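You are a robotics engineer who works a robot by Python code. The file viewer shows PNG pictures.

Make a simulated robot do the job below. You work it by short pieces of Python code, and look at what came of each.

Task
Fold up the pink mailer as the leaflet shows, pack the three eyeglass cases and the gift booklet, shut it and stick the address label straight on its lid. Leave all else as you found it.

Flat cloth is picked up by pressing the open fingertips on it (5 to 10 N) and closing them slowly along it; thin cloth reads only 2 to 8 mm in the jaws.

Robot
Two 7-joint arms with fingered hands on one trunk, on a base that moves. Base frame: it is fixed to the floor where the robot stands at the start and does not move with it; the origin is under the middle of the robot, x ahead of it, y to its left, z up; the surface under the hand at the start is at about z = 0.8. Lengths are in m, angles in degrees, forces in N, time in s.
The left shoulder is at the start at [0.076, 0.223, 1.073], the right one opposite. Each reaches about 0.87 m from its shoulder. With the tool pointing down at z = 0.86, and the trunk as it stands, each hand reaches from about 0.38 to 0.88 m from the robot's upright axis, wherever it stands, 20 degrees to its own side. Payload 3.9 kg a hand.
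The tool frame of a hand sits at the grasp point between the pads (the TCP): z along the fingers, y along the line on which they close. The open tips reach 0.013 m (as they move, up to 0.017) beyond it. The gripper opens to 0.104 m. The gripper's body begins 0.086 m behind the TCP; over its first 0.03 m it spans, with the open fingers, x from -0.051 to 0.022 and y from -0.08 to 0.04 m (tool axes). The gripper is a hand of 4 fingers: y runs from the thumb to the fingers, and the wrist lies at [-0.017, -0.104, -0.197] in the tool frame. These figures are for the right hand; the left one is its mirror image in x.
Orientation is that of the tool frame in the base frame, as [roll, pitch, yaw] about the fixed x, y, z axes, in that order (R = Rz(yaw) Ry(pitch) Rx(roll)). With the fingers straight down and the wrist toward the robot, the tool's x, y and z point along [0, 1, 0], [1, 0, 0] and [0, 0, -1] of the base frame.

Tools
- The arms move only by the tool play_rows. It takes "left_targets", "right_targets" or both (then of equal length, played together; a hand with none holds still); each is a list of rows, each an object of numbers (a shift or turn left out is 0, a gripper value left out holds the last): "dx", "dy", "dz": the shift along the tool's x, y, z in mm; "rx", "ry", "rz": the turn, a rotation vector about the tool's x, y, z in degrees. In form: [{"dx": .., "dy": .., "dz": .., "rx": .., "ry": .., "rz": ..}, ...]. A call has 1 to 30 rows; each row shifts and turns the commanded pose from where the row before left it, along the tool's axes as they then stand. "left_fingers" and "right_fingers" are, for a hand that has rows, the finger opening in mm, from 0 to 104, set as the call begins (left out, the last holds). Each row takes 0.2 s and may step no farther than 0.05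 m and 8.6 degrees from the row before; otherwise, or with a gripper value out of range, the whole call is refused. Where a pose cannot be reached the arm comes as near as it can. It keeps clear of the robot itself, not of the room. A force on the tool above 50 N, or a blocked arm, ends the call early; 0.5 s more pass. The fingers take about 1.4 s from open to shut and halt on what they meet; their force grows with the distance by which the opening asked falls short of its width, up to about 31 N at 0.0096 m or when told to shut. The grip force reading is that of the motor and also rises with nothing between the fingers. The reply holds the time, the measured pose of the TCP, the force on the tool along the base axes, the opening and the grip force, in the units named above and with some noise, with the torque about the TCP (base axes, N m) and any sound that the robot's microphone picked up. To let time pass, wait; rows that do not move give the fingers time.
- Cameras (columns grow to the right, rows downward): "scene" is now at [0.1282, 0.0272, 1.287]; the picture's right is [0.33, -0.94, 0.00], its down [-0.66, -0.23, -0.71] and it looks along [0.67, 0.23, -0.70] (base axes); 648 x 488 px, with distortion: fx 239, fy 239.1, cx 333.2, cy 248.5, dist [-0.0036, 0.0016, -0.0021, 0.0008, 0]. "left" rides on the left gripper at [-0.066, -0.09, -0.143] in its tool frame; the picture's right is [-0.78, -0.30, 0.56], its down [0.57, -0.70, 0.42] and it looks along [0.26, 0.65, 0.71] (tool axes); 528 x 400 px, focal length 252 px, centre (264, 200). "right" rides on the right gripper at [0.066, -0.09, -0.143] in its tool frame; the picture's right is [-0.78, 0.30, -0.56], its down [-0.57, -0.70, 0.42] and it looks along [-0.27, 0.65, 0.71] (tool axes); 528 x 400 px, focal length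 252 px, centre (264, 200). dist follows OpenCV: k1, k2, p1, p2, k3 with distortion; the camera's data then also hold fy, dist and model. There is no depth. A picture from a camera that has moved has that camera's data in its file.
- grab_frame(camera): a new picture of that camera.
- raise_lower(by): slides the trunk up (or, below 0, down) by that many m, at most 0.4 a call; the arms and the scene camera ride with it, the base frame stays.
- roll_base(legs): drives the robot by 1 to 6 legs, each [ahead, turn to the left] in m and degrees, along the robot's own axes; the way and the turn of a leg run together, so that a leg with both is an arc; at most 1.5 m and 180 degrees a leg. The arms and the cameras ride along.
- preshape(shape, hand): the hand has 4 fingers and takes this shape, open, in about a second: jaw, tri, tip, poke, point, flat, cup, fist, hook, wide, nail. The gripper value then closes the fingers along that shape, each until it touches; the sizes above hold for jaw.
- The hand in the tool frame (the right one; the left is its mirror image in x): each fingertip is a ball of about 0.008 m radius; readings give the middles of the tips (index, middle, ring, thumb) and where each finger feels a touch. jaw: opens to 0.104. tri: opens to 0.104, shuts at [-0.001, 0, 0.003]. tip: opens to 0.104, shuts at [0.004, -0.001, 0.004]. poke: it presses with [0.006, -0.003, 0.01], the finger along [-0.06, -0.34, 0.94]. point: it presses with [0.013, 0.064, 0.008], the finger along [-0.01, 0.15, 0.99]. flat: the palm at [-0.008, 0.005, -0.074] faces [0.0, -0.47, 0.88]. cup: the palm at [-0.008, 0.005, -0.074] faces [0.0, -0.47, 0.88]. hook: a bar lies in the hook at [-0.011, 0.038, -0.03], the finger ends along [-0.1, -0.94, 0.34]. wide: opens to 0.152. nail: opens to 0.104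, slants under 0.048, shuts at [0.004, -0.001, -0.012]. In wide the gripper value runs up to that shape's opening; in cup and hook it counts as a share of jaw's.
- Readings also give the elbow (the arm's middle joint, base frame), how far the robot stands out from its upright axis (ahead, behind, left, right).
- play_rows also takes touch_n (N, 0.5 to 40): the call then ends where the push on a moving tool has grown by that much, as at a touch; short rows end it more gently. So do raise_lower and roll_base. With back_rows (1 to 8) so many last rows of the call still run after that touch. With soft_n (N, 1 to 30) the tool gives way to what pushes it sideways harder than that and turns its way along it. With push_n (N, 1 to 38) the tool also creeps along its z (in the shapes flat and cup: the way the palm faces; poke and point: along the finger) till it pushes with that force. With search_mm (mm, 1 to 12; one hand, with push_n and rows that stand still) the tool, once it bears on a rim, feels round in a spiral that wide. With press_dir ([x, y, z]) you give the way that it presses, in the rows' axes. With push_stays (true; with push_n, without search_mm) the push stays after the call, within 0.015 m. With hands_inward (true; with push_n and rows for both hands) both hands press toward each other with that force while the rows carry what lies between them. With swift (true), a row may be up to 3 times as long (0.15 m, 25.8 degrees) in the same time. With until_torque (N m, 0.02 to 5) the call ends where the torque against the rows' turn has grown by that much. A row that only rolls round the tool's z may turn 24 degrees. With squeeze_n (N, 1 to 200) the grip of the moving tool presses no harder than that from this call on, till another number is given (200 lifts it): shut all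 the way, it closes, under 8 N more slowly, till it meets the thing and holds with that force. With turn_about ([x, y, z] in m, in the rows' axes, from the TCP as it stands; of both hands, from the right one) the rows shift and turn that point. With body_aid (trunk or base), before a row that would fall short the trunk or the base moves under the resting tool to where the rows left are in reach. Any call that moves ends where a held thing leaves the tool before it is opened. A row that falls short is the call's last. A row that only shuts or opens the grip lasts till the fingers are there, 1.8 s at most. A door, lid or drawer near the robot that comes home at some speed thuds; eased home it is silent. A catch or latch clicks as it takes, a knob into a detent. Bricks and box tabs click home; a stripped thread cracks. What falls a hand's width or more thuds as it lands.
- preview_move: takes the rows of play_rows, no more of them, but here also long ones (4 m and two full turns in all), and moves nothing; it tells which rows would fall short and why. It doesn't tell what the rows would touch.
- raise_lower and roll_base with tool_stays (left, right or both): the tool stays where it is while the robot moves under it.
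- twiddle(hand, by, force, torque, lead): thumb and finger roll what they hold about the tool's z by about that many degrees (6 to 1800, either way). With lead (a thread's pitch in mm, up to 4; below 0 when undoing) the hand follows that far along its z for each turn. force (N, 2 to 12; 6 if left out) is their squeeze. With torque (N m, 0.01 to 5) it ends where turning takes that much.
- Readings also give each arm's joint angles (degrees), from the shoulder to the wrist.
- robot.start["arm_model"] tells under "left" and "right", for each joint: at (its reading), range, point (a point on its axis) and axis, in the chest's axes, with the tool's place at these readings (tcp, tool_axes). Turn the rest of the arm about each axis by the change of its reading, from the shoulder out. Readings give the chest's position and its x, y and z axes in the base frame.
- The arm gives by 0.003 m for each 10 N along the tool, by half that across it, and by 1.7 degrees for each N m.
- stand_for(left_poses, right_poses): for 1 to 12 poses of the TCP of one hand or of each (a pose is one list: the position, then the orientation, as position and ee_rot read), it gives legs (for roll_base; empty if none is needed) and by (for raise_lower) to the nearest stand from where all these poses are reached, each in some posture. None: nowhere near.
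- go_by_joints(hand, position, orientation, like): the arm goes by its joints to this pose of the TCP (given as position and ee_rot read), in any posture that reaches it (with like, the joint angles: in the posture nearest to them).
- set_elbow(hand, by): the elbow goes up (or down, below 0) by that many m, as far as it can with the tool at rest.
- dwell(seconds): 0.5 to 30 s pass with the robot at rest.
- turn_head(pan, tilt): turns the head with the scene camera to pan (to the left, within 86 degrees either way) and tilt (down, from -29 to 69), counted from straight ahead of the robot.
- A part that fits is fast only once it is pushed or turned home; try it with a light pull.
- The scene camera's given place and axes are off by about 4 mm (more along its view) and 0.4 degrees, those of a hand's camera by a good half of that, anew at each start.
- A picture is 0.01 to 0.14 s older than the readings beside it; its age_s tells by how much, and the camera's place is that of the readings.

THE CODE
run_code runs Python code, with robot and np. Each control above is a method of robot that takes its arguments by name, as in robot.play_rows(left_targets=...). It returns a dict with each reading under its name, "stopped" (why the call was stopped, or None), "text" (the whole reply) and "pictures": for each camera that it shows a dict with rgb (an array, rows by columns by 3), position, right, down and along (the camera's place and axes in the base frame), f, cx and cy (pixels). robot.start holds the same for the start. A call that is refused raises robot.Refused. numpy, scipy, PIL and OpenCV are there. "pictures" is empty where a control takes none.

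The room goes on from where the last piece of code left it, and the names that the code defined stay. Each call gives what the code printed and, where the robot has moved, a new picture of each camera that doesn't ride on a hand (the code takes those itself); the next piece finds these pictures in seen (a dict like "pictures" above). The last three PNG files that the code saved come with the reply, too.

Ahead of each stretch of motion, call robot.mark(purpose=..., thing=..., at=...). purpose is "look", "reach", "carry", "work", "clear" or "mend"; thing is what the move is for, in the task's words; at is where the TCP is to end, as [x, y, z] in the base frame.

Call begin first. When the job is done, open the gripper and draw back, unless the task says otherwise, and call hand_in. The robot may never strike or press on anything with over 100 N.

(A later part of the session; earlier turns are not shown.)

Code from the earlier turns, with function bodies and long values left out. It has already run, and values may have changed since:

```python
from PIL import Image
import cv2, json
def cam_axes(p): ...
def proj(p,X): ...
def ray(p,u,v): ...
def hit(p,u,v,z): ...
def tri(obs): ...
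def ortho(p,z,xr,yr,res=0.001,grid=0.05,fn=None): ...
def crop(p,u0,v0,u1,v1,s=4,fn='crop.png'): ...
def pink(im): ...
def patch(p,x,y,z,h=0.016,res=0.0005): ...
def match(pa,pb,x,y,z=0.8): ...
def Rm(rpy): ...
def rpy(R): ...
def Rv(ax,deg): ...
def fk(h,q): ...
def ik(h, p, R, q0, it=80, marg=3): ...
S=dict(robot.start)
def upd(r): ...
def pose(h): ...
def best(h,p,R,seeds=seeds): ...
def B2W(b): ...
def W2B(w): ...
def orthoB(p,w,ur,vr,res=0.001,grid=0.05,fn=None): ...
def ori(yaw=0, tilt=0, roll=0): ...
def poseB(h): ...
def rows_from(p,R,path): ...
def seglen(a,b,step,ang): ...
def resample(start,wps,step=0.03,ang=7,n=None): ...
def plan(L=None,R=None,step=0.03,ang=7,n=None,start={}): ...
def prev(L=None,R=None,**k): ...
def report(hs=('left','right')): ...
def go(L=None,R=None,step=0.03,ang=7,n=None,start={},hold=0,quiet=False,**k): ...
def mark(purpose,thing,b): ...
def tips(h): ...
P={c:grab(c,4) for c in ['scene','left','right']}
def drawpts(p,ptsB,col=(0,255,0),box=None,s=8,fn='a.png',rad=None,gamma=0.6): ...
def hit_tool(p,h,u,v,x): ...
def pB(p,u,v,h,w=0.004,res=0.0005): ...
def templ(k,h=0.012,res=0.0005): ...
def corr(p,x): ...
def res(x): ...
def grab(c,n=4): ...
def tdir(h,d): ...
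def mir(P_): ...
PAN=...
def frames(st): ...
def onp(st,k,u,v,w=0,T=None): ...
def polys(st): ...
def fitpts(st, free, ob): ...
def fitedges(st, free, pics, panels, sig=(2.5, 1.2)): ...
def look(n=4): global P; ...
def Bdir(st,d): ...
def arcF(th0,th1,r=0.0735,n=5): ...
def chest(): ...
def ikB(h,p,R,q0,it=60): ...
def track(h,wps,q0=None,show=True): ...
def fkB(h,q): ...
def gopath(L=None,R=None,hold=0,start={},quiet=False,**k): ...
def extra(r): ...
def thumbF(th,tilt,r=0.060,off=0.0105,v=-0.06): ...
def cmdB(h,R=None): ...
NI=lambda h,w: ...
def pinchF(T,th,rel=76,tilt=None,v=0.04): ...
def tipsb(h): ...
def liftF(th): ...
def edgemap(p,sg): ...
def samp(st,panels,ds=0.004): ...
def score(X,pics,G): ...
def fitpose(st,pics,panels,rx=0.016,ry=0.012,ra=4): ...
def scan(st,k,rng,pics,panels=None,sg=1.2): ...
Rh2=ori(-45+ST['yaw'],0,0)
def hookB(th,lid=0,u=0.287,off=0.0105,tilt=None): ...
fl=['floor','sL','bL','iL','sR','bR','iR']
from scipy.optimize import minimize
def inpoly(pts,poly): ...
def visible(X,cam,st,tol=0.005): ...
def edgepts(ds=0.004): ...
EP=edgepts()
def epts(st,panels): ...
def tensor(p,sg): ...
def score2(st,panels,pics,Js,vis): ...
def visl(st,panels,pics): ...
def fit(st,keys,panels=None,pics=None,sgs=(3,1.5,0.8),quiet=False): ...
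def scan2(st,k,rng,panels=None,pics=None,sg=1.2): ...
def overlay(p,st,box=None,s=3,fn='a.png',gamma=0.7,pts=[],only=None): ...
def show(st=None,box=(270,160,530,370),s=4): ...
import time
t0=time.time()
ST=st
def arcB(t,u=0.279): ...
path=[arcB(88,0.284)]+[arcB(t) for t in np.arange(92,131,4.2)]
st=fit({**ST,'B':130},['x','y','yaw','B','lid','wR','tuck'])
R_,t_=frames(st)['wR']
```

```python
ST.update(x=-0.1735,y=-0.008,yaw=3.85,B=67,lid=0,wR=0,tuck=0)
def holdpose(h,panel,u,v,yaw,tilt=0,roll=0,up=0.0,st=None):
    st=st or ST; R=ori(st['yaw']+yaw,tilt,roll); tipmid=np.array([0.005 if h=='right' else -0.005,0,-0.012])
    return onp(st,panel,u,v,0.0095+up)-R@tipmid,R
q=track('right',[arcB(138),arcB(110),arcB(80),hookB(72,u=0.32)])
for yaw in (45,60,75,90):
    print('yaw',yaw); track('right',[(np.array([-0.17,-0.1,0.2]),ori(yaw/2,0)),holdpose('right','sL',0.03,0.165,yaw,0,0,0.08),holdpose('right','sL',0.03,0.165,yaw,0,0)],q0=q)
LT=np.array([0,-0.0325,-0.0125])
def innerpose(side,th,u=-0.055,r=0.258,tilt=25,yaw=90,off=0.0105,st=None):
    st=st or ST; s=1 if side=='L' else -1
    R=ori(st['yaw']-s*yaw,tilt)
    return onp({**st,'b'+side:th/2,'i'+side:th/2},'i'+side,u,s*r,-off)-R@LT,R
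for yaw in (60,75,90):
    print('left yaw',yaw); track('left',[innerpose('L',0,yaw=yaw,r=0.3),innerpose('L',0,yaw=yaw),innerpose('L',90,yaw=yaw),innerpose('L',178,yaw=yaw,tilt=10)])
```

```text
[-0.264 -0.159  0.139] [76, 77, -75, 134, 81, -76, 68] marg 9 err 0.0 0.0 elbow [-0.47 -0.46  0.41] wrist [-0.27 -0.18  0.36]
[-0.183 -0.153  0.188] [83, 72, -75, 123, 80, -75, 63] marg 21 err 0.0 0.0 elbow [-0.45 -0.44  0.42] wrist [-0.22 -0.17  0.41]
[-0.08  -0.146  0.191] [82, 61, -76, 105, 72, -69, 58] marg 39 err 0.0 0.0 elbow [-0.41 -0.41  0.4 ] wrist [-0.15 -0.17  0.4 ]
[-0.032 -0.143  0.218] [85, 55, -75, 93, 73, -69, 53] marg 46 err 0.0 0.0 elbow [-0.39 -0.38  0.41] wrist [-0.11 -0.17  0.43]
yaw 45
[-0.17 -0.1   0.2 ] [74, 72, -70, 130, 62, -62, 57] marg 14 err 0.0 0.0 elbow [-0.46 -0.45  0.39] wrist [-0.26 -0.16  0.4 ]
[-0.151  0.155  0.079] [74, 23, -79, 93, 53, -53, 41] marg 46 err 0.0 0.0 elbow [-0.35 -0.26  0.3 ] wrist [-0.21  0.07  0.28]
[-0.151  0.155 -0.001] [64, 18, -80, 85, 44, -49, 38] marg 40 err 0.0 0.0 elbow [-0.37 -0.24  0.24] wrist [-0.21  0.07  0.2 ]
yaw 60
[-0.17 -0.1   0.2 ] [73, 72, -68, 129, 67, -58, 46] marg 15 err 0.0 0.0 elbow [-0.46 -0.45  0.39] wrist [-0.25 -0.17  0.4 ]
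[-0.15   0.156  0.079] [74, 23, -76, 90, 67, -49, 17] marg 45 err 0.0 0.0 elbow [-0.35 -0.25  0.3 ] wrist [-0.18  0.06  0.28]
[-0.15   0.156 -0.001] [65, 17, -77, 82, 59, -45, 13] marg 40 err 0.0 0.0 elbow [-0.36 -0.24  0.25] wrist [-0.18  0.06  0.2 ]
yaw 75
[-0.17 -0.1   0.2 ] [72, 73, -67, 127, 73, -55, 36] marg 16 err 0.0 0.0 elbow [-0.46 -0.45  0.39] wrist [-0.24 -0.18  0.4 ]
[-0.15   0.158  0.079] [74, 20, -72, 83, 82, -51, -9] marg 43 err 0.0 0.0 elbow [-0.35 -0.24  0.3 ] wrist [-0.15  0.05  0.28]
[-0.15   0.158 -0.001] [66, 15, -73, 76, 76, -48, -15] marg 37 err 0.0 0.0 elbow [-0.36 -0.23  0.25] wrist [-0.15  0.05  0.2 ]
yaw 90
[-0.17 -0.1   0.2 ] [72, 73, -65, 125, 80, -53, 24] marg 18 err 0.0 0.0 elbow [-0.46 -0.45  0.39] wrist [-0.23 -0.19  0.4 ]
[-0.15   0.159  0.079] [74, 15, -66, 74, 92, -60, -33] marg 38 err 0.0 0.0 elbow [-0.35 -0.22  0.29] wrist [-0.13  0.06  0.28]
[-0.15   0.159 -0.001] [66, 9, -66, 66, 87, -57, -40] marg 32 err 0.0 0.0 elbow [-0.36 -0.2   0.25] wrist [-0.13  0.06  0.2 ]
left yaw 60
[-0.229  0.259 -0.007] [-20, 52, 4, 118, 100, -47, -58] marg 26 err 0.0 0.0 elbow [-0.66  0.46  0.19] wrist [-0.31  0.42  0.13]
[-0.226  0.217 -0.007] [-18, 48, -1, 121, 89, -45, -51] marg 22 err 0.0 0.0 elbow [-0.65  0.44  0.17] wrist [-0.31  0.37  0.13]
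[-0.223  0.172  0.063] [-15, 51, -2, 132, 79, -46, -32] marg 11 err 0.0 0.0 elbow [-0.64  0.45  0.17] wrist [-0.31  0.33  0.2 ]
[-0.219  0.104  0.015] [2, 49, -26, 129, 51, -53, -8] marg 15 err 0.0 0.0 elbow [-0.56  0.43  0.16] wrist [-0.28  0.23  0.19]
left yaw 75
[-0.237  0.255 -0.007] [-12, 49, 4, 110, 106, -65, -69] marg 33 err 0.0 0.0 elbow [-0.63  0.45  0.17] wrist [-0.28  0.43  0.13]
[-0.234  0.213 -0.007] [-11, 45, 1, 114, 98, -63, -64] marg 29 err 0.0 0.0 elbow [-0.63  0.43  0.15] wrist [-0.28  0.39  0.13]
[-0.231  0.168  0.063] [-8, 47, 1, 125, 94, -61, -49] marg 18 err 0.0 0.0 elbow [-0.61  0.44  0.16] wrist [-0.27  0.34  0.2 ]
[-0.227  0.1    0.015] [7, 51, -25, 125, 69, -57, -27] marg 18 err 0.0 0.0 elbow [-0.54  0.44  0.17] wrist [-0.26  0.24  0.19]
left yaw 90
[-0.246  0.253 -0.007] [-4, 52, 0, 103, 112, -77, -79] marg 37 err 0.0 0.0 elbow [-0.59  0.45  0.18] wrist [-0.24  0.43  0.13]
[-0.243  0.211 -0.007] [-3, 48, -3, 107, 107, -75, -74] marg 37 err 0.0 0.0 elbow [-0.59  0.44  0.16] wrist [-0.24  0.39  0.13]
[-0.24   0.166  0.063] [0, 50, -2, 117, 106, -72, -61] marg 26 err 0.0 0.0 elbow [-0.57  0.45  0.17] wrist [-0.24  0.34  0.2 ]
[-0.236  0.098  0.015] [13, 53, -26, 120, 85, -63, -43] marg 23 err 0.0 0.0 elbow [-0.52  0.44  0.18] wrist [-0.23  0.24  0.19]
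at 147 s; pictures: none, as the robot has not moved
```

```python
mark('work','back wall of the mailer',arcB(137)[0])
r=gopath(R=[arcB(132.5),arcB(135),arcB(137)],hold=1)
mark('clear','back wall of the mailer',hookB(66,u=0.325)[0])
path=[arcB(t) for t in np.arange(132,75,-7)]+[hookB(71,u=0.283),hookB(66,u=0.29),hookB(64,u=0.305),hookB(66,u=0.325)]
r=gopath(R=path)
look(); st=dict(ST); st['B']=scan2(st,'B',np.arange(50,90,1.),['B','eBL','eBR','lid','wL','tuck'])
st=fit(st,['x','y','yaw','F','B','lid','wR','tuck']); show(st)
```

```text
> left_still pressing with: 20
  > left_touch: [[-0.011, 0.0141, -0.0071], -, -, [-0.0038, -0.018, -0.007]]
  > right_touch: [[0.0135, 0.026, -0.0041], -, -, -]
right B [-0.2594 -0.1587  0.1406] z [-0.43 -0.03 -0.9 ] F [ 0.8 -0.4  1.2] w 0.0478 gf 0.1 q [76, 77, -75, 134, 82, -76, 67]
  > left_still pressing with: 20
  > left_touch: [[-0.0114, 0.0142, -0.0071], -, -, [-0.0037, -0.0175, -0.0071]]
right B [-0.0078 -0.1408  0.2097] z [-0.09 -0.01 -1.  ] F [-0.7  0.2  0.2] w 0.0478 gf 0.0 q [83, 51, -74, 88, 71, -67, 50]
B [(55.0, 281.6), (85.0, 84.0)]
{'x': -0.1751, 'y': -0.0091, 'yaw': 4.1, 'F': 74.0, 'B': 54.0, 'lid': 0.8, 'wR': 1.9, 'tuck': -0.7} score 696.8
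at 151 s; pictures: scene, a.png, b.png, c.png
```

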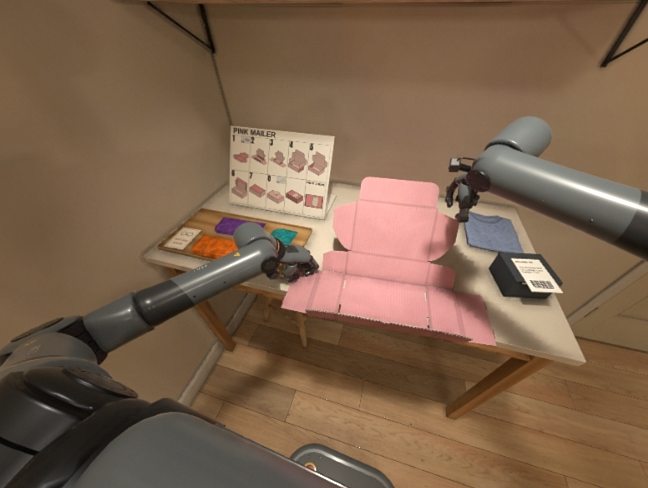

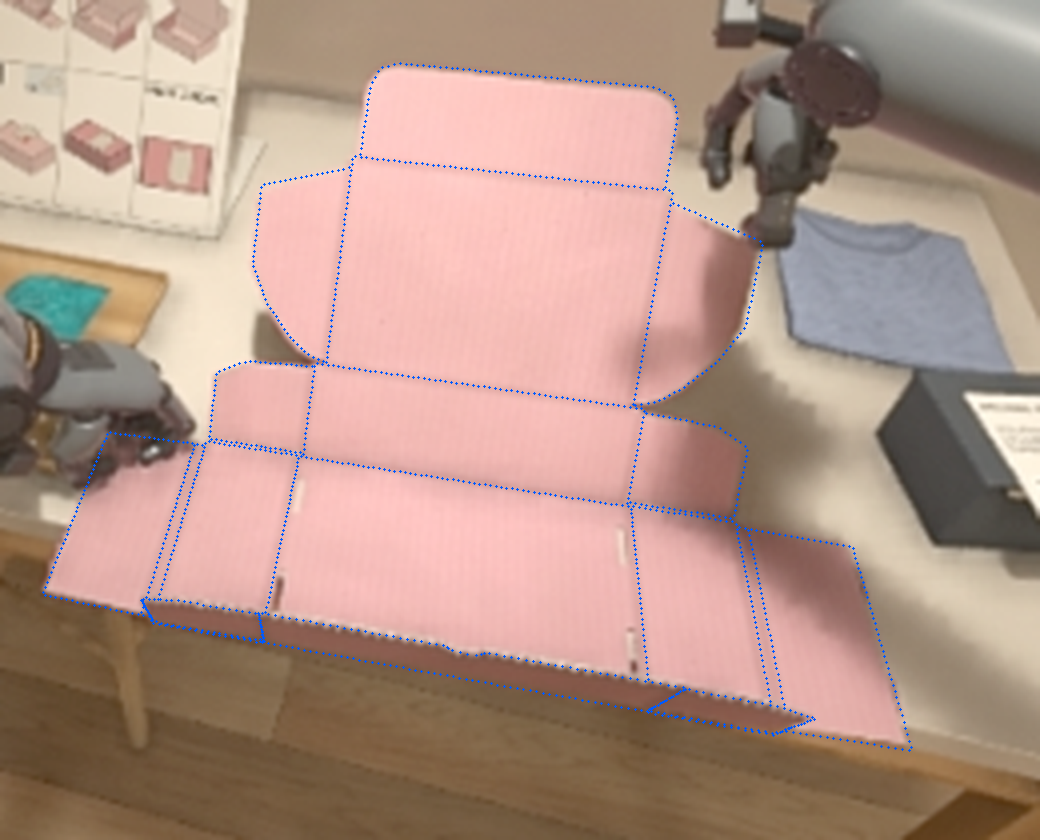

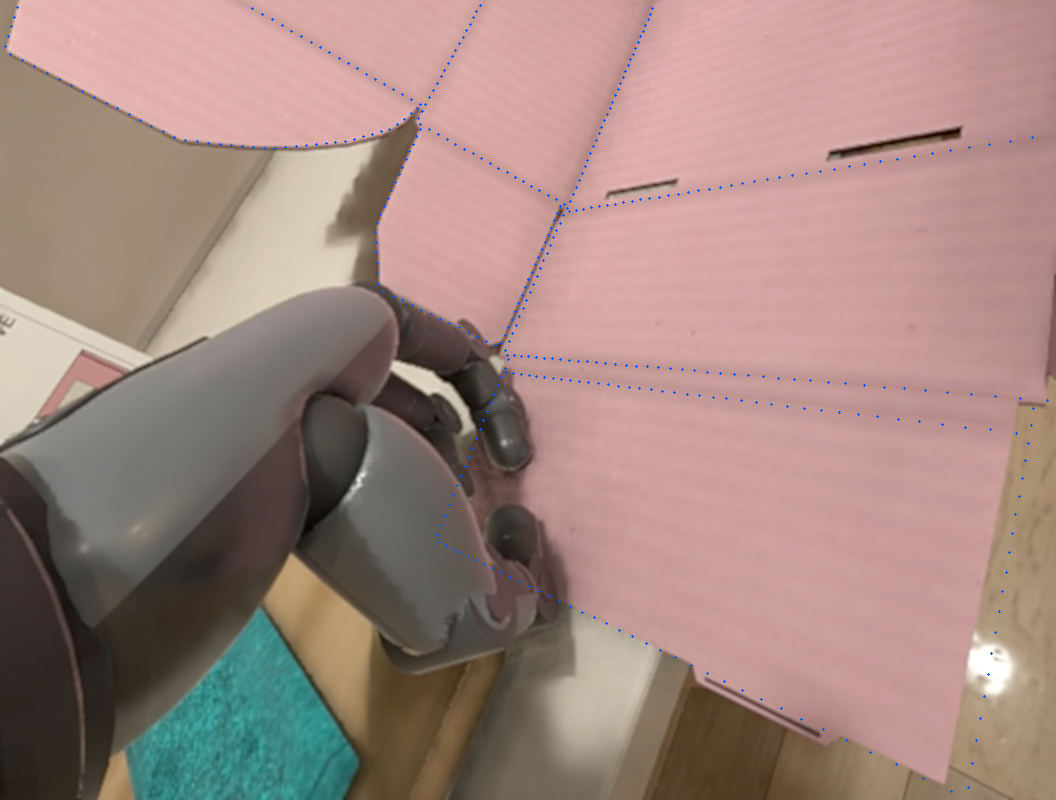

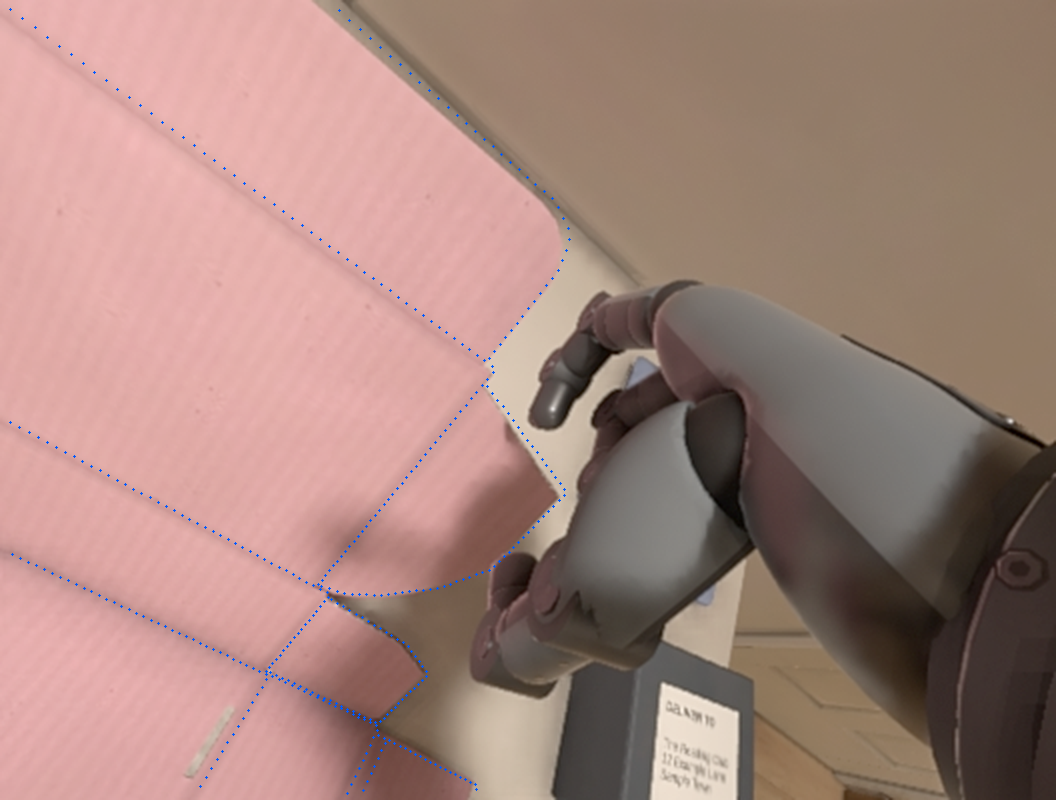

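```python
ST=st; ST.update(x=-0.174,y=-0.009,yaw=4.1,lid=0.5,wR=0,tuck=0)
hp=holdpose('right','sL',0.028,0.166,75)
pre=innerpose('L',0,yaw=75,r=0.302)
mark('reach','left side wall of the mailer',hp[0])
c=cmdB('left',Rh2)
pl,Rl=poseB('left')
Lw=[(pl+[0,0,0.03],Rh2),(pl+[-0.04,0.01,0.05],ori(-50,10)),(pre[0]+[0,0,0.035],pre[1])]
Rw=[(np.array([-0.09,-0.11,0.21]),ori(20,0)),(np.array([-0.15,0.02,0.16]),ori(55,0)),(hp[0]+[0,-0.02,0.07],hp[1]),(hp[0]+[0,0,0.012],hp[1])]
prev(L=Lw,R=Rw,start={'left':c},step=0.035)
# keep the left fingers shut for the first lift
pl_=plan(Lw,Rw,0.035,7,None,{'left':c}); print(len(pl_['left_targets']), pl_['left_targets'][:3])
```

```text
14 rows: every row is in reach
left fingertips at the last pose, as now bent (base frame): [[0.375, 0.318, 0.844], [0.375, 0.353, 0.867], [0.388, 0.368, 0.873], [0.367, 0.345, 0.833]]
right fingertips at the last pose, as now bent (base frame): [[0.475, 0.281, 0.823], [0.498, 0.247, 0.857], [0.517, 0.245, 0.865], [0.487, 0.218, 0.823]]
14 [{'dx': -0.1764687269062192, 'dy': -0.12304233131653225, 'dz': -17.208357507346605, 'rx': 4.622918253622022e-31, 'ry': -3.92033632050662e-47, 'rz': 4.055030662154187e-15}, {'dx': -0.1764687269062017, 'dy': -0.12304233131651075, 'dz': -17.208357507346612, 'rx': 0.0, 'ry': 0.0, 'rz': 0.0}, {'dx': -3.055789587395728, 'dy': -6.437214729626206, 'dz': -8.02044446913081, 'rx': -1.7110786955321668, 'ry': -0.16174455806573057, 'rz': 1.848748758378317}]
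at 151 s; pictures: scene
```

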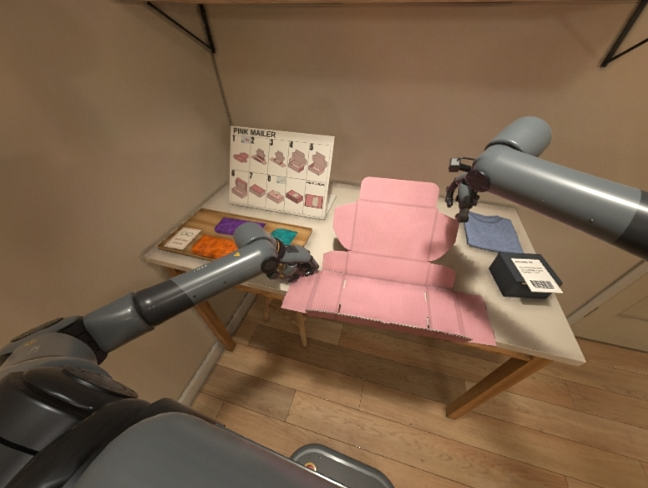

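```python
def innerpose(side,th,u=-0.058,r=0.260,tilt=25,yaw=88,roll=10,off=0.0105,st=None):
    st=st or ST; s=1 if side=='L' else -1
    R=ori(st['yaw']-s*yaw,tilt,s*roll)
    return onp({**st,'b'+side:th/2,'i'+side:th/2},'i'+side,u,s*r,-off)-R@LT,R
hp=holdpose('right','sL',0.034,0.166,75)
pre=innerpose('L',0,r=0.302)
track('left',[pre,innerpose('L',0),innerpose('L',80),innerpose('L',178,tilt=10)])
mark('reach','left side wall of the mailer',hp[0])
Lw=[(pl+[0,0,0.03],Rh2),(pl+[-0.04,0.01,0.05],ori(-55,10,3)),(pre[0]+[0,0,0.035],pre[1])]
Rw=[(np.array([-0.09,-0.11,0.21]),ori(20,0)),(np.array([-0.15,0.02,0.16]),ori(55,0)),(hp[0]+[0,-0.02,0.07],hp[1]),(hp[0]+[0,0,0.012],hp[1])]
pl_=plan(Lw,Rw,0.035,7,None,{'left':c})
r=upd(robot.play_rows(left_targets=pl_['left_targets'][:3],right_targets=pl_['right_targets'][:3],right_fingers=20))
print(r['stopped'])
r=upd(robot.play_rows(left_targets=pl_['left_targets'][3:],right_targets=pl_['right_targets'][3:],left_fingers=48))
print(r['stopped']); extra(r); report(); print(hp[0],pre[0])
look(); st=fit(ST,['x','y','yaw','F','B']); show(st); print(tipsb('left'),tipsb('right'))
```

```text
[-0.25   0.253 -0.007] [-12, 50, 4, 109, 109, -71, -85] marg 34 err 0.0 0.0 elbow [-0.62  0.45  0.17] wrist [-0.28  0.43  0.13]
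[-0.247  0.212 -0.007] [-10, 46, 1, 114, 102, -69, -80] marg 30 err 0.0 0.0 elbow [-0.62  0.44  0.15] wrist [-0.27  0.39  0.13]
[-0.245  0.175  0.061] [-8, 48, 2, 124, 101, -67, -67] marg 20 err 0.0 0.0 elbow [-0.61  0.45  0.16] wrist [-0.27  0.35  0.2 ]
[-0.237  0.095  0.015] [6, 51, -25, 127, 71, -58, -43] marg 16 err 0.0 0.0 elbow [-0.55  0.44  0.17] wrist [-0.27  0.23  0.19]
None
None
left B [-0.2515  0.2543  0.0258] z [ 0.2  -0.4  -0.89] F [-1.  -0.4  0.6] w 0.0478 gf 0.1 q [-13, 58, 5, 113, 116, -67, -84]
right B [-0.1454  0.157   0.013 ] z [-0. -0. -1.] F [ 0.1 -0.6  0.7] w 0.0198 gf 0.0 q [74, 18, -81, 77, 84, -42, -12]
[-0.1470458   0.15806061 -0.001     ] [-0.2501679   0.25349482 -0.00663031]
{'x': -0.1741, 'y': -0.0082, 'yaw': 4.1, 'F': 72.2, 'B': 56.6} score 722.5
[[-0.0718  0.2446  0.0473]
 [-0.0559  0.2906  0.0681]
 [-0.0382  0.2974  0.0767]
 [-0.0604  0.3032  0.0244]] [[0.0371 0.1827 0.0251]
 [0.0513 0.1579 0.0585]
 [0.0674 0.15   0.067 ]
 [0.0347 0.1464 0.0265]]
at 156 s; pictures: scene, a.png, b.png, c.png
```

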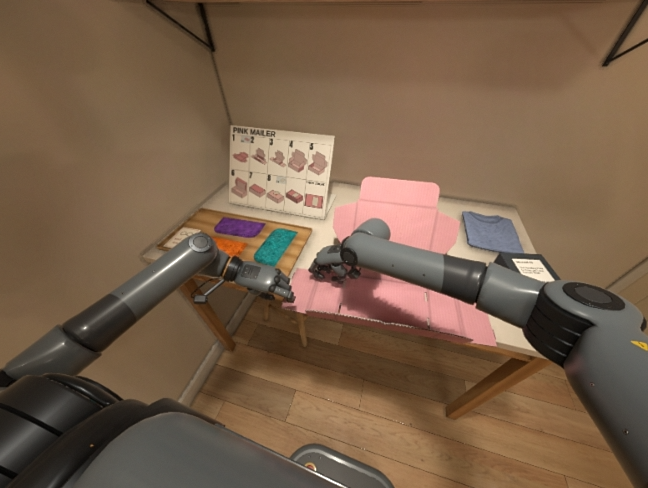

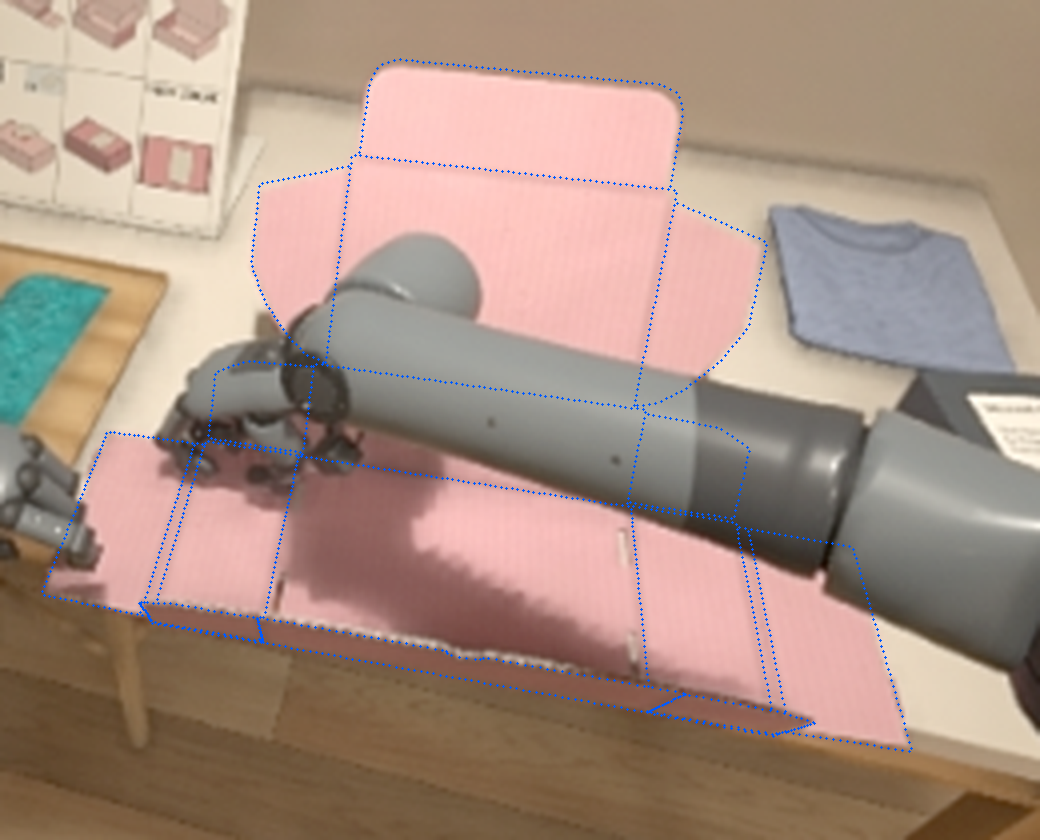

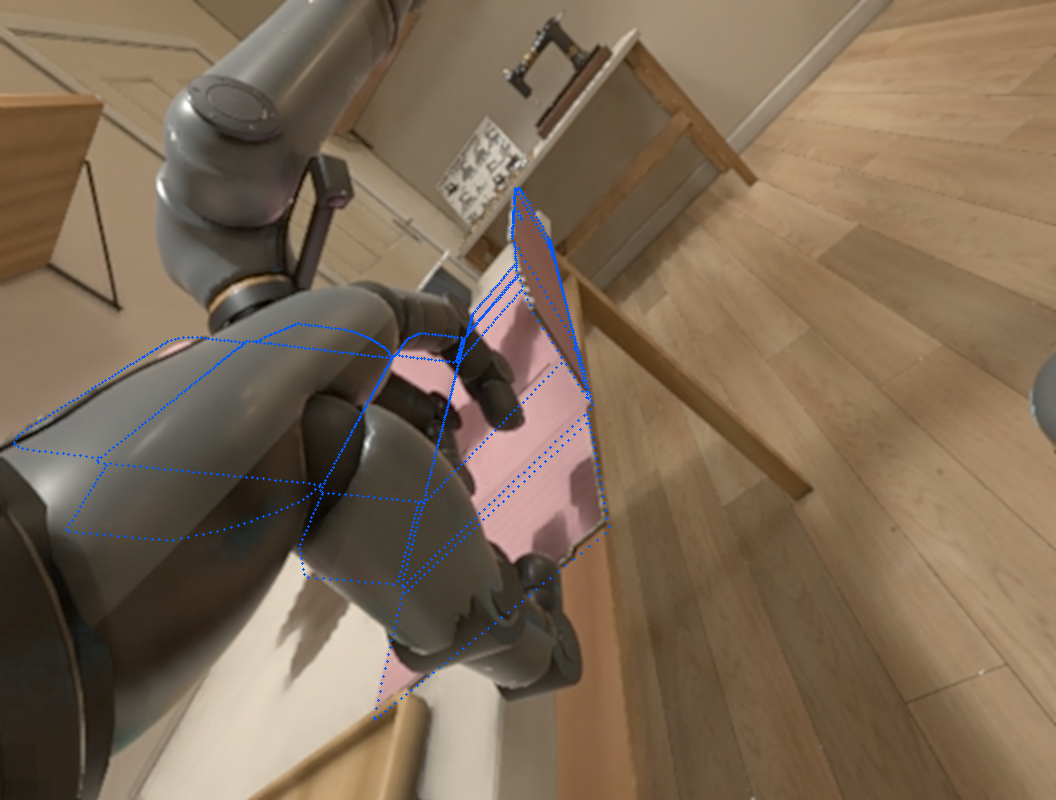

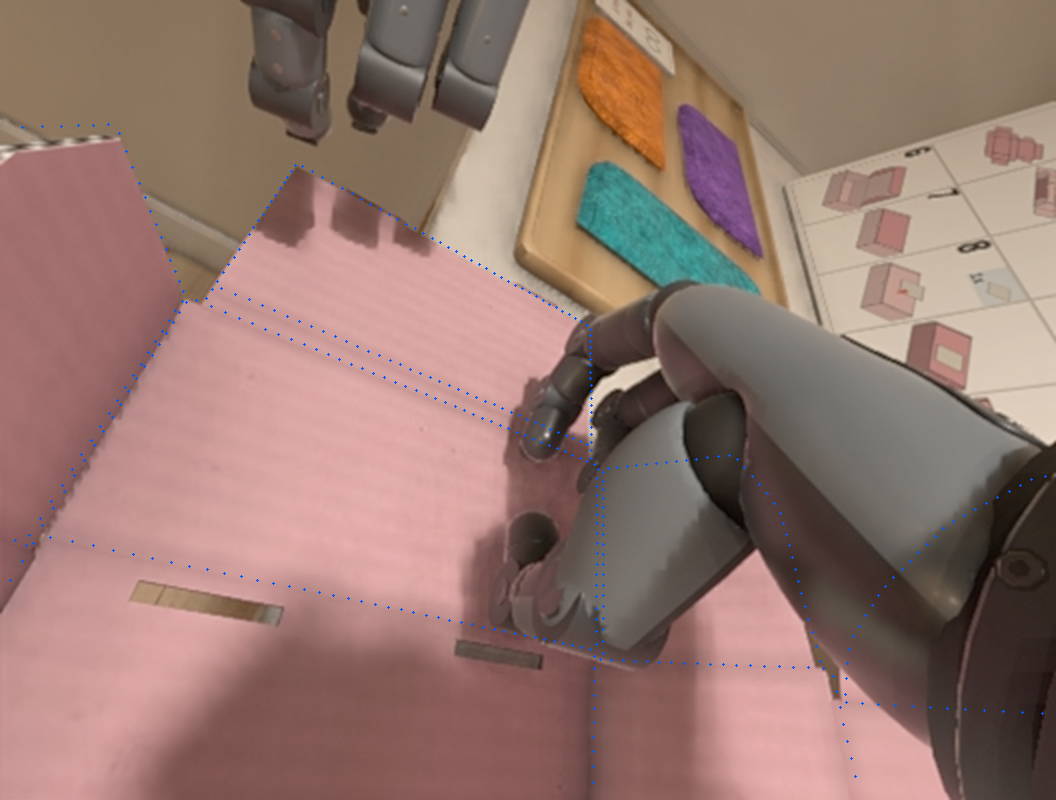

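```python
ST['B']=54.5; ST['F']=73.5
hp=holdpose('right','sL',0.034,0.148,75,tilt=-3)
mark('reach','left inner panel of the mailer',innerpose('L',0,off=0.014)[0])
r=go(L=[innerpose('L',0,r=0.302,off=0.004),innerpose('L',0,r=0.296,off=0.014),innerpose('L',0,r=0.261,off=0.014)],R=[(hp[0]+[0,0,0.008],hp[1]),(hp[0]+[0,0,0.001],hp[1])],step=0.014)
mark('work','hold the left side wall down',hp[0])
r=upd(robot.play_rows(right_targets=[{}]*4,push_n=22,press_dir=tdir('right',[0,0,-1]),push_stays=True)); extra(r); report()
look(); show(); print(tipsb('left'),tipsb('right'))
```

```text
> left_touch: [[-0.0139, 0.0261, -0.0045], -, -, -]
  > right_touch: [[0.009, 0.0167, -0.004], -, -, -]
left B [-0.2475  0.2119 -0.0085] z [ 0.2  -0.4  -0.89] F [-0.1  1.6  2.2] w 0.0476 gf 0.1 q [-10, 54, -3, 114, 109, -62, -83]
right B [-0.1475  0.1412 -0.0009] z [-0.01 -0.04 -1.  ] F [-0.  -0.6  1.2] w 0.0199 gf 0.2 q [73, 19, -82, 77, 85, -44, -14]
  > left_mean force: [-0.07, 0.69, 1.03]
  > left_touch: [[-0.0144, 0.0271, -0.0023], -, -, -]
  > right_mean force: [-0.07, -0.08, 14.85]
  > right_still pressing with: 22
  > right_touch: [[0.0107, 0.017, -0.0058], -, -, [0.0056, -0.0136, -0.0046]]
left B [-0.2504  0.2134 -0.0091] z [ 0.2  -0.4  -0.89] F [-0.4  1.7  0.2] w 0.0479 gf 0.0 q [-10, 54, -3, 114, 109, -62, -83]
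right B [-0.1471  0.142  -0.0021] z [-0.01 -0.04 -1.  ] F [-0.9  0.2 21.7] w 0.0208 gf 0.0 q [73, 18, -81, 77, 84, -43, -14]
[[-0.0731  0.2035  0.0115]
 [-0.0577  0.2499  0.0331]
 [-0.0401  0.2568  0.0417]
 [-0.0624  0.2623 -0.0106]] [[0.0325 0.1662 0.01  ]
 [0.049  0.1445 0.0435]
 [0.0652 0.137  0.052 ]
 [0.0319 0.1319 0.0124]]
at 159 s; pictures: scene, a.png, b.png, c.png
```

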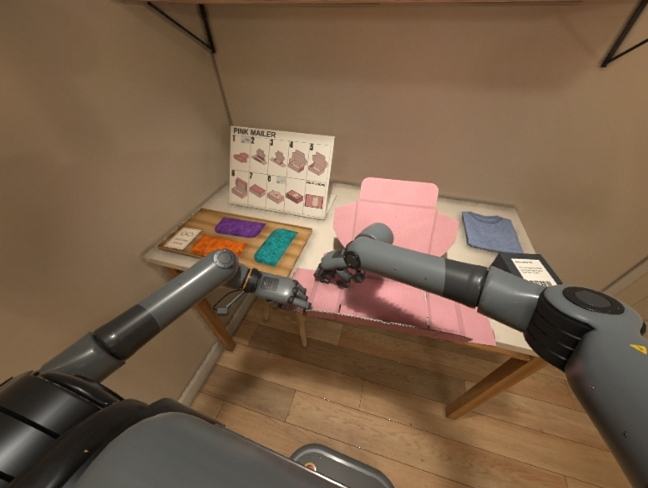

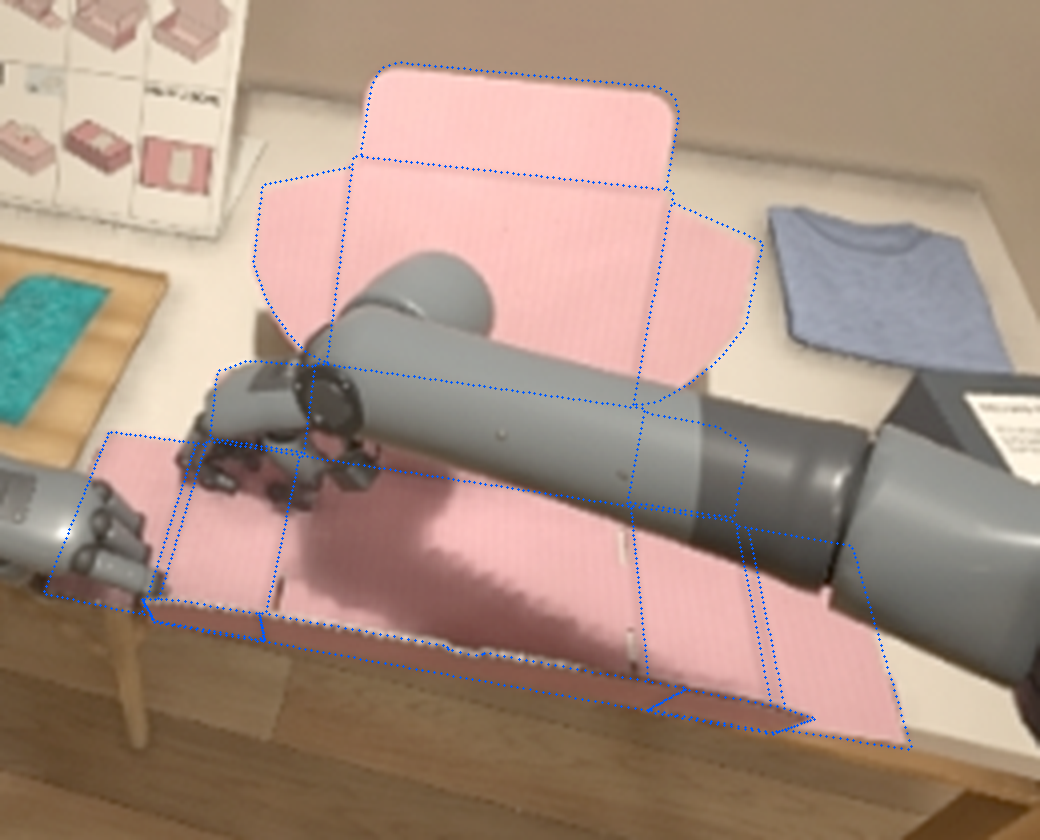

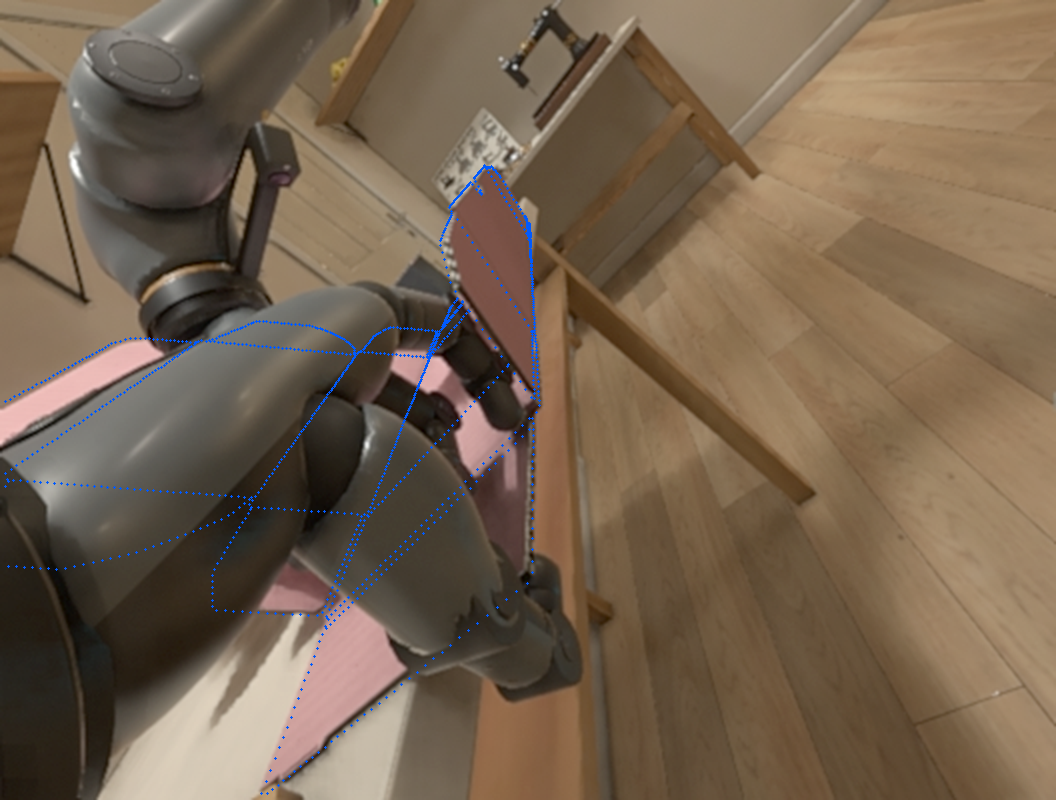

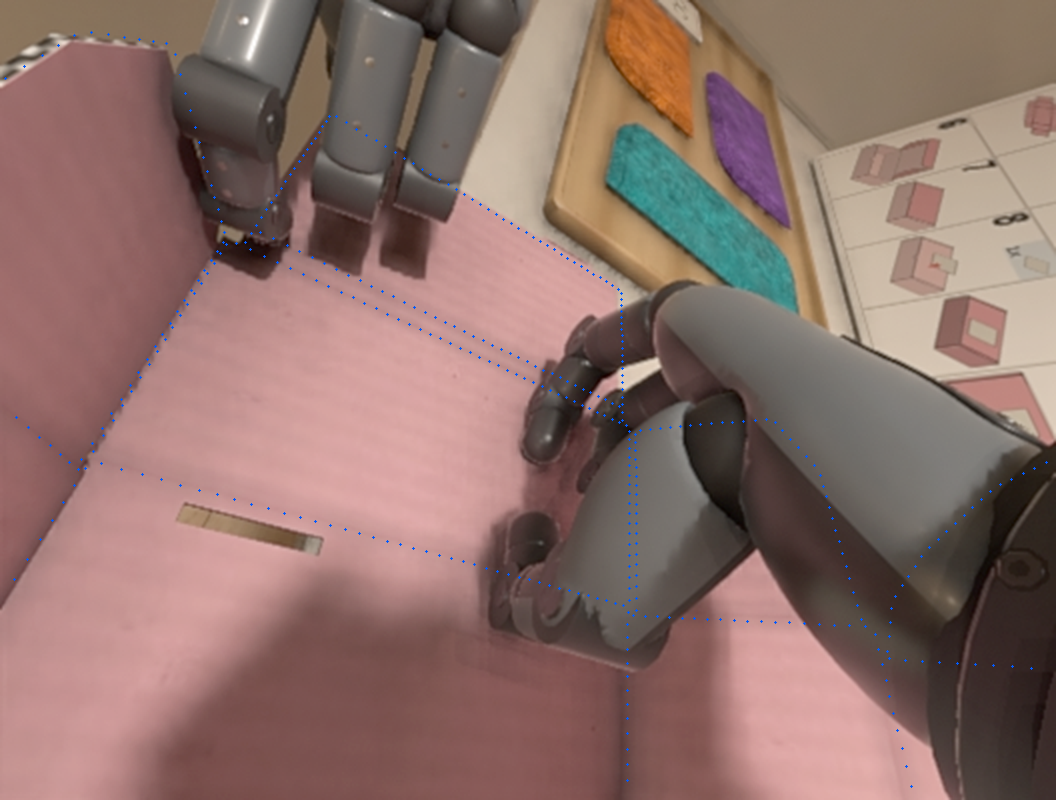

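```python
mark('work','left inner panel of the mailer',innerpose('L',85,u=-0.05)[0])
path=[innerpose('L',t,u=-0.056+0.006*min(1,t/20),r=0.261) for t in np.arange(3,46,7)]
r=gopath(L=path,hold=1); report(['right'])
if not r['stopped'] and np.linalg.norm(S['left_force'])<12:
    path=[innerpose('L',t,u=-0.05,r=0.261) for t in np.arange(51,86,6.8)]
    r=gopath(L=path,hold=1); report(['right'])
look(); print(tipsb('left'),tipsb('right'))
st=fit({**ST,'bL':42,'iL':42},['sL','bL','iL'],['sL','bL','iL']); show(st)
```

```text
> left_touch: [-, -, -, [0.0015, -0.0259, -0.0142]]
  > right_still pressing with: 22
  > right_touch: [[0.0093, 0.0164, -0.0048], -, -, [0.0059, -0.013, -0.0043]]
left B [-0.2367  0.2022  0.0384] z [ 0.2  -0.41 -0.89] F [-0.7  0.4 -2.7] w 0.0486 gf 0.0 q [-7, 57, -1, 117, 111, -62, -76]
right B [-0.1464  0.1425 -0.0017] z [-0.   -0.03 -1.  ] F [-2.  -2.9 23. ] w 0.0204 gf 0.1 q [73, 19, -81, 77, 85, -43, -14]
  > left_touch: [-, -, -, [0.0031, -0.0284, -0.0071]]
  > right_still pressing with: 22
  > right_touch: [[0.0096, 0.0166, -0.0038], -, -, [0.0048, -0.0151, -0.0039]]
left B [-0.2364  0.1727  0.0643] z [ 0.2 -0.4 -0.9] F [-2.1  7.  -3.3] w 0.0486 gf 0.2 q [-5, 58, -3, 123, 108, -59, -68]
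right B [-0.1463  0.1398 -0.0004] z [-0.   -0.02 -1.  ] F [-4.  -9.  23.8] w 0.0206 gf 0.1 q [73, 19, -81, 78, 85, -43, -15]
[[-0.062   0.1617  0.0848]
 [-0.0465  0.208   0.1066]
 [-0.0289  0.2149  0.1152]
 [-0.0511  0.2219  0.0602]] [[0.0337 0.1656 0.0104]
 [0.0494 0.1418 0.0452]
 [0.0657 0.1342 0.0537]
 [0.0336 0.1273 0.0131]]
{'sL': 0.7, 'bL': 39.7, 'iL': 39.2} score 115.5
at 163 s; pictures: scene, a.png, b.png, c.png
```

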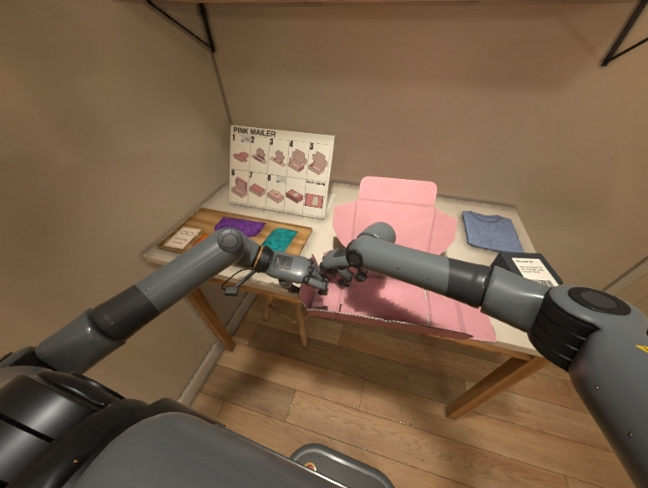

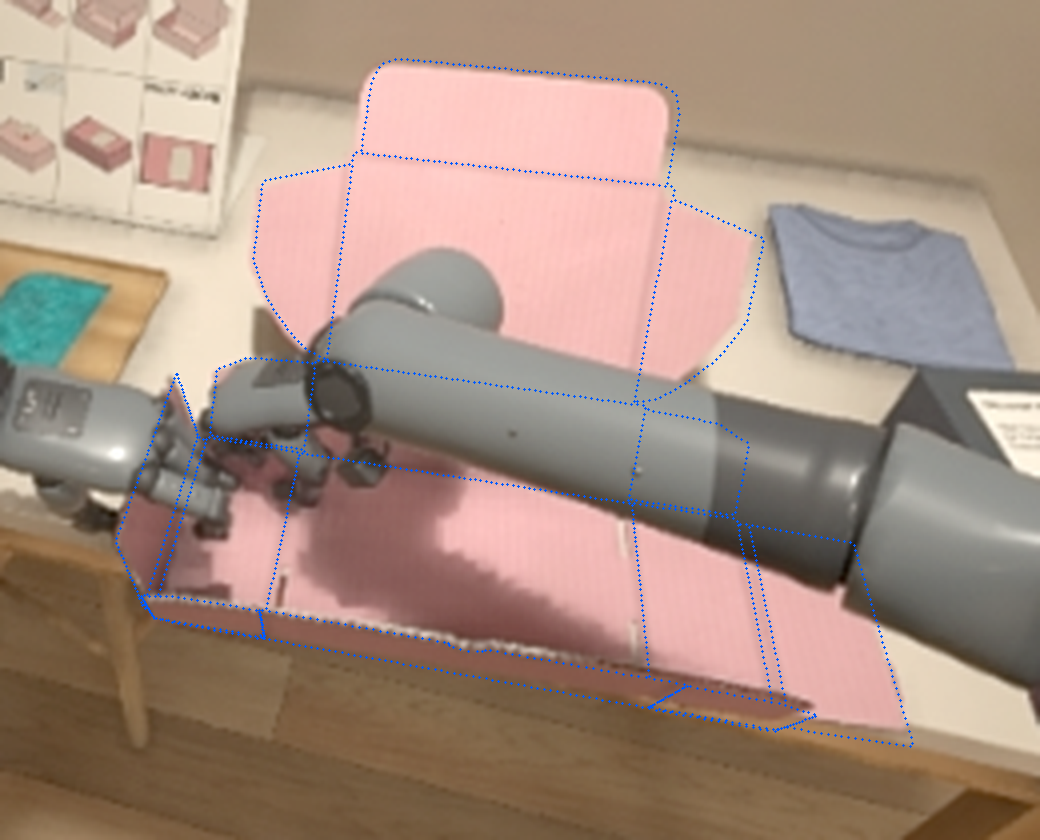

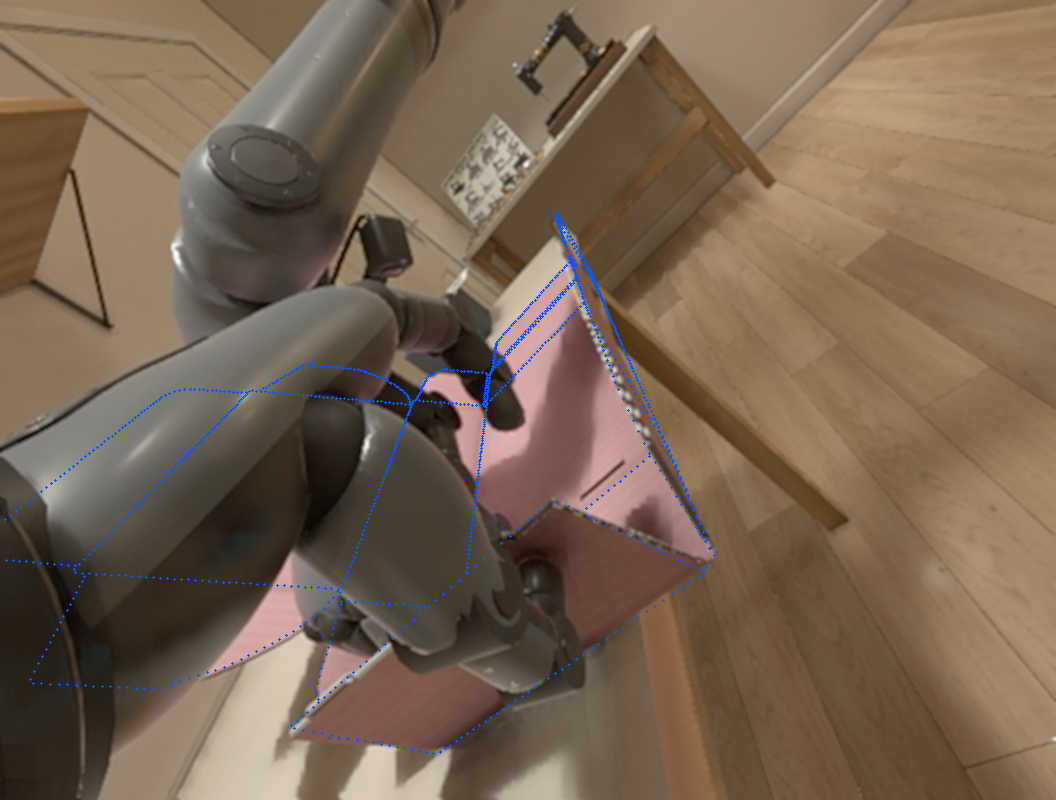

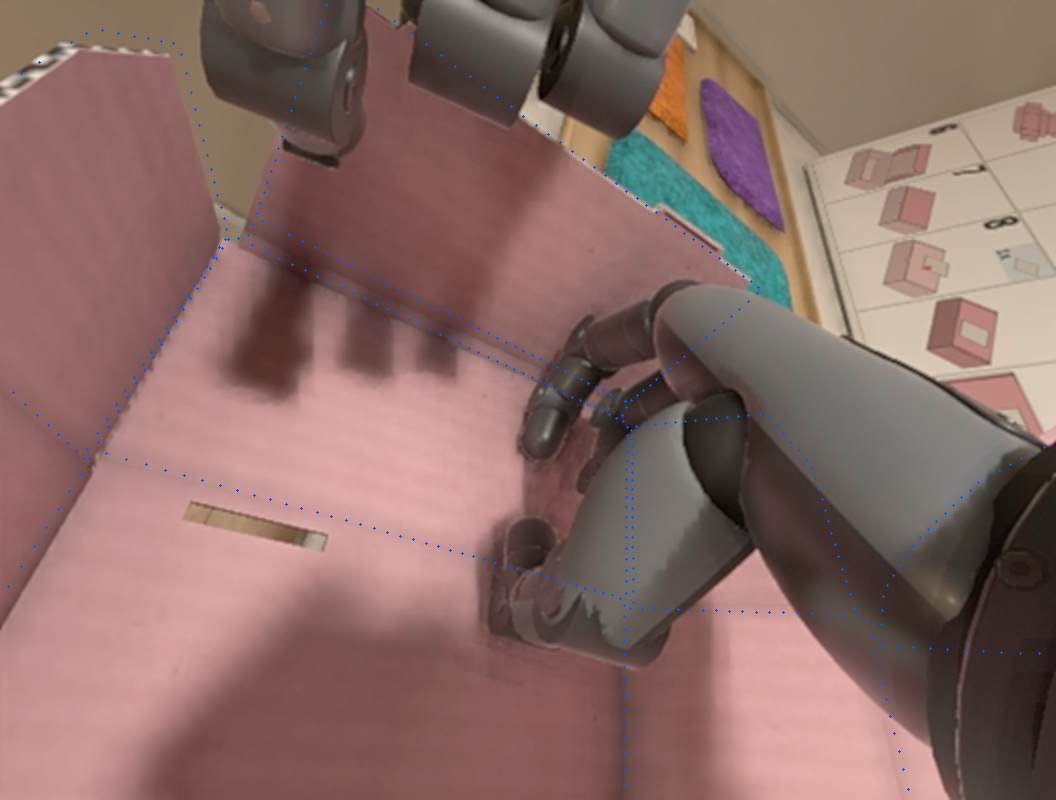

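```python
mark('work','left inner panel of the mailer',innerpose('L',25,u=-0.05)[0])
c=cmdB('left',innerpose('L',0)[1])
r=gopath(L=[innerpose('L',t,u=-0.05,r=0.261) for t in np.arange(75,24,-10)],start={'left':c},hold=2); report(['right'])
look(); print(tipsb('left'))
st=dict(ST); st=fit(st,['x','y','yaw'],['floor','sR','iR','F','eFL','eFR','B','lid','tuck','wL','wR'])
Js=[tensor(p,1.2) for p in P.values()]; pics=list(P.values())
res=[(score2({**st,'bL':a/2,'iL':a/2},['iL'],pics,Js,visl({**st,'bL':a/2,'iL':a/2},['iL'],pics)),a) for a in range(10,70,2)]; print(sorted(res)[-4:])
a=max(res)[1]; st.update(bL=a/2,iL=a/2); st=fit(st,['x','y','yaw','bL','iL','F','B']); show(st)
```

```text
> left_mean force: [-0.21, 0.35, -0.07]
  > right_mean force: [-0.74, -4.78, 20.54]
  > right_still pressing with: 22
  > right_touch: [[0.0094, 0.0168, -0.0055], -, -, -]
left B [-0.2389  0.2133  0.0189] z [ 0.2  -0.4  -0.89] F [-0.7  0.7 -1.1] w 0.0479 gf 0.2 q [-8, 57, -2, 115, 111, -62, -79]
right B [-0.1467  0.1412 -0.0013] z [-0.   -0.03 -1.  ] F [-0.9 -3.5 21.2] w 0.0209 gf 0.0 q [73, 19, -81, 77, 85, -43, -14]
[[-0.0617  0.2025  0.0394]
 [-0.0461  0.2488  0.0612]
 [-0.0285  0.2556  0.0698]
 [-0.0493  0.2603  0.0173]]
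{'x': -0.1708, 'y': -0.0075, 'yaw': 5.3} score 503.9
[(39.74840701460112, 38), (42.758475539168096, 36), (43.14702451911356, 34), (46.69369688823976, 32)]
{'x': -0.1697, 'y': -0.011, 'yaw': 5.3, 'bL': 21.1, 'iL': 9.2, 'F': 71.8, 'B': 51.7} score 702.4
at 165 s; pictures: scene, a.png, b.png, c.png
```

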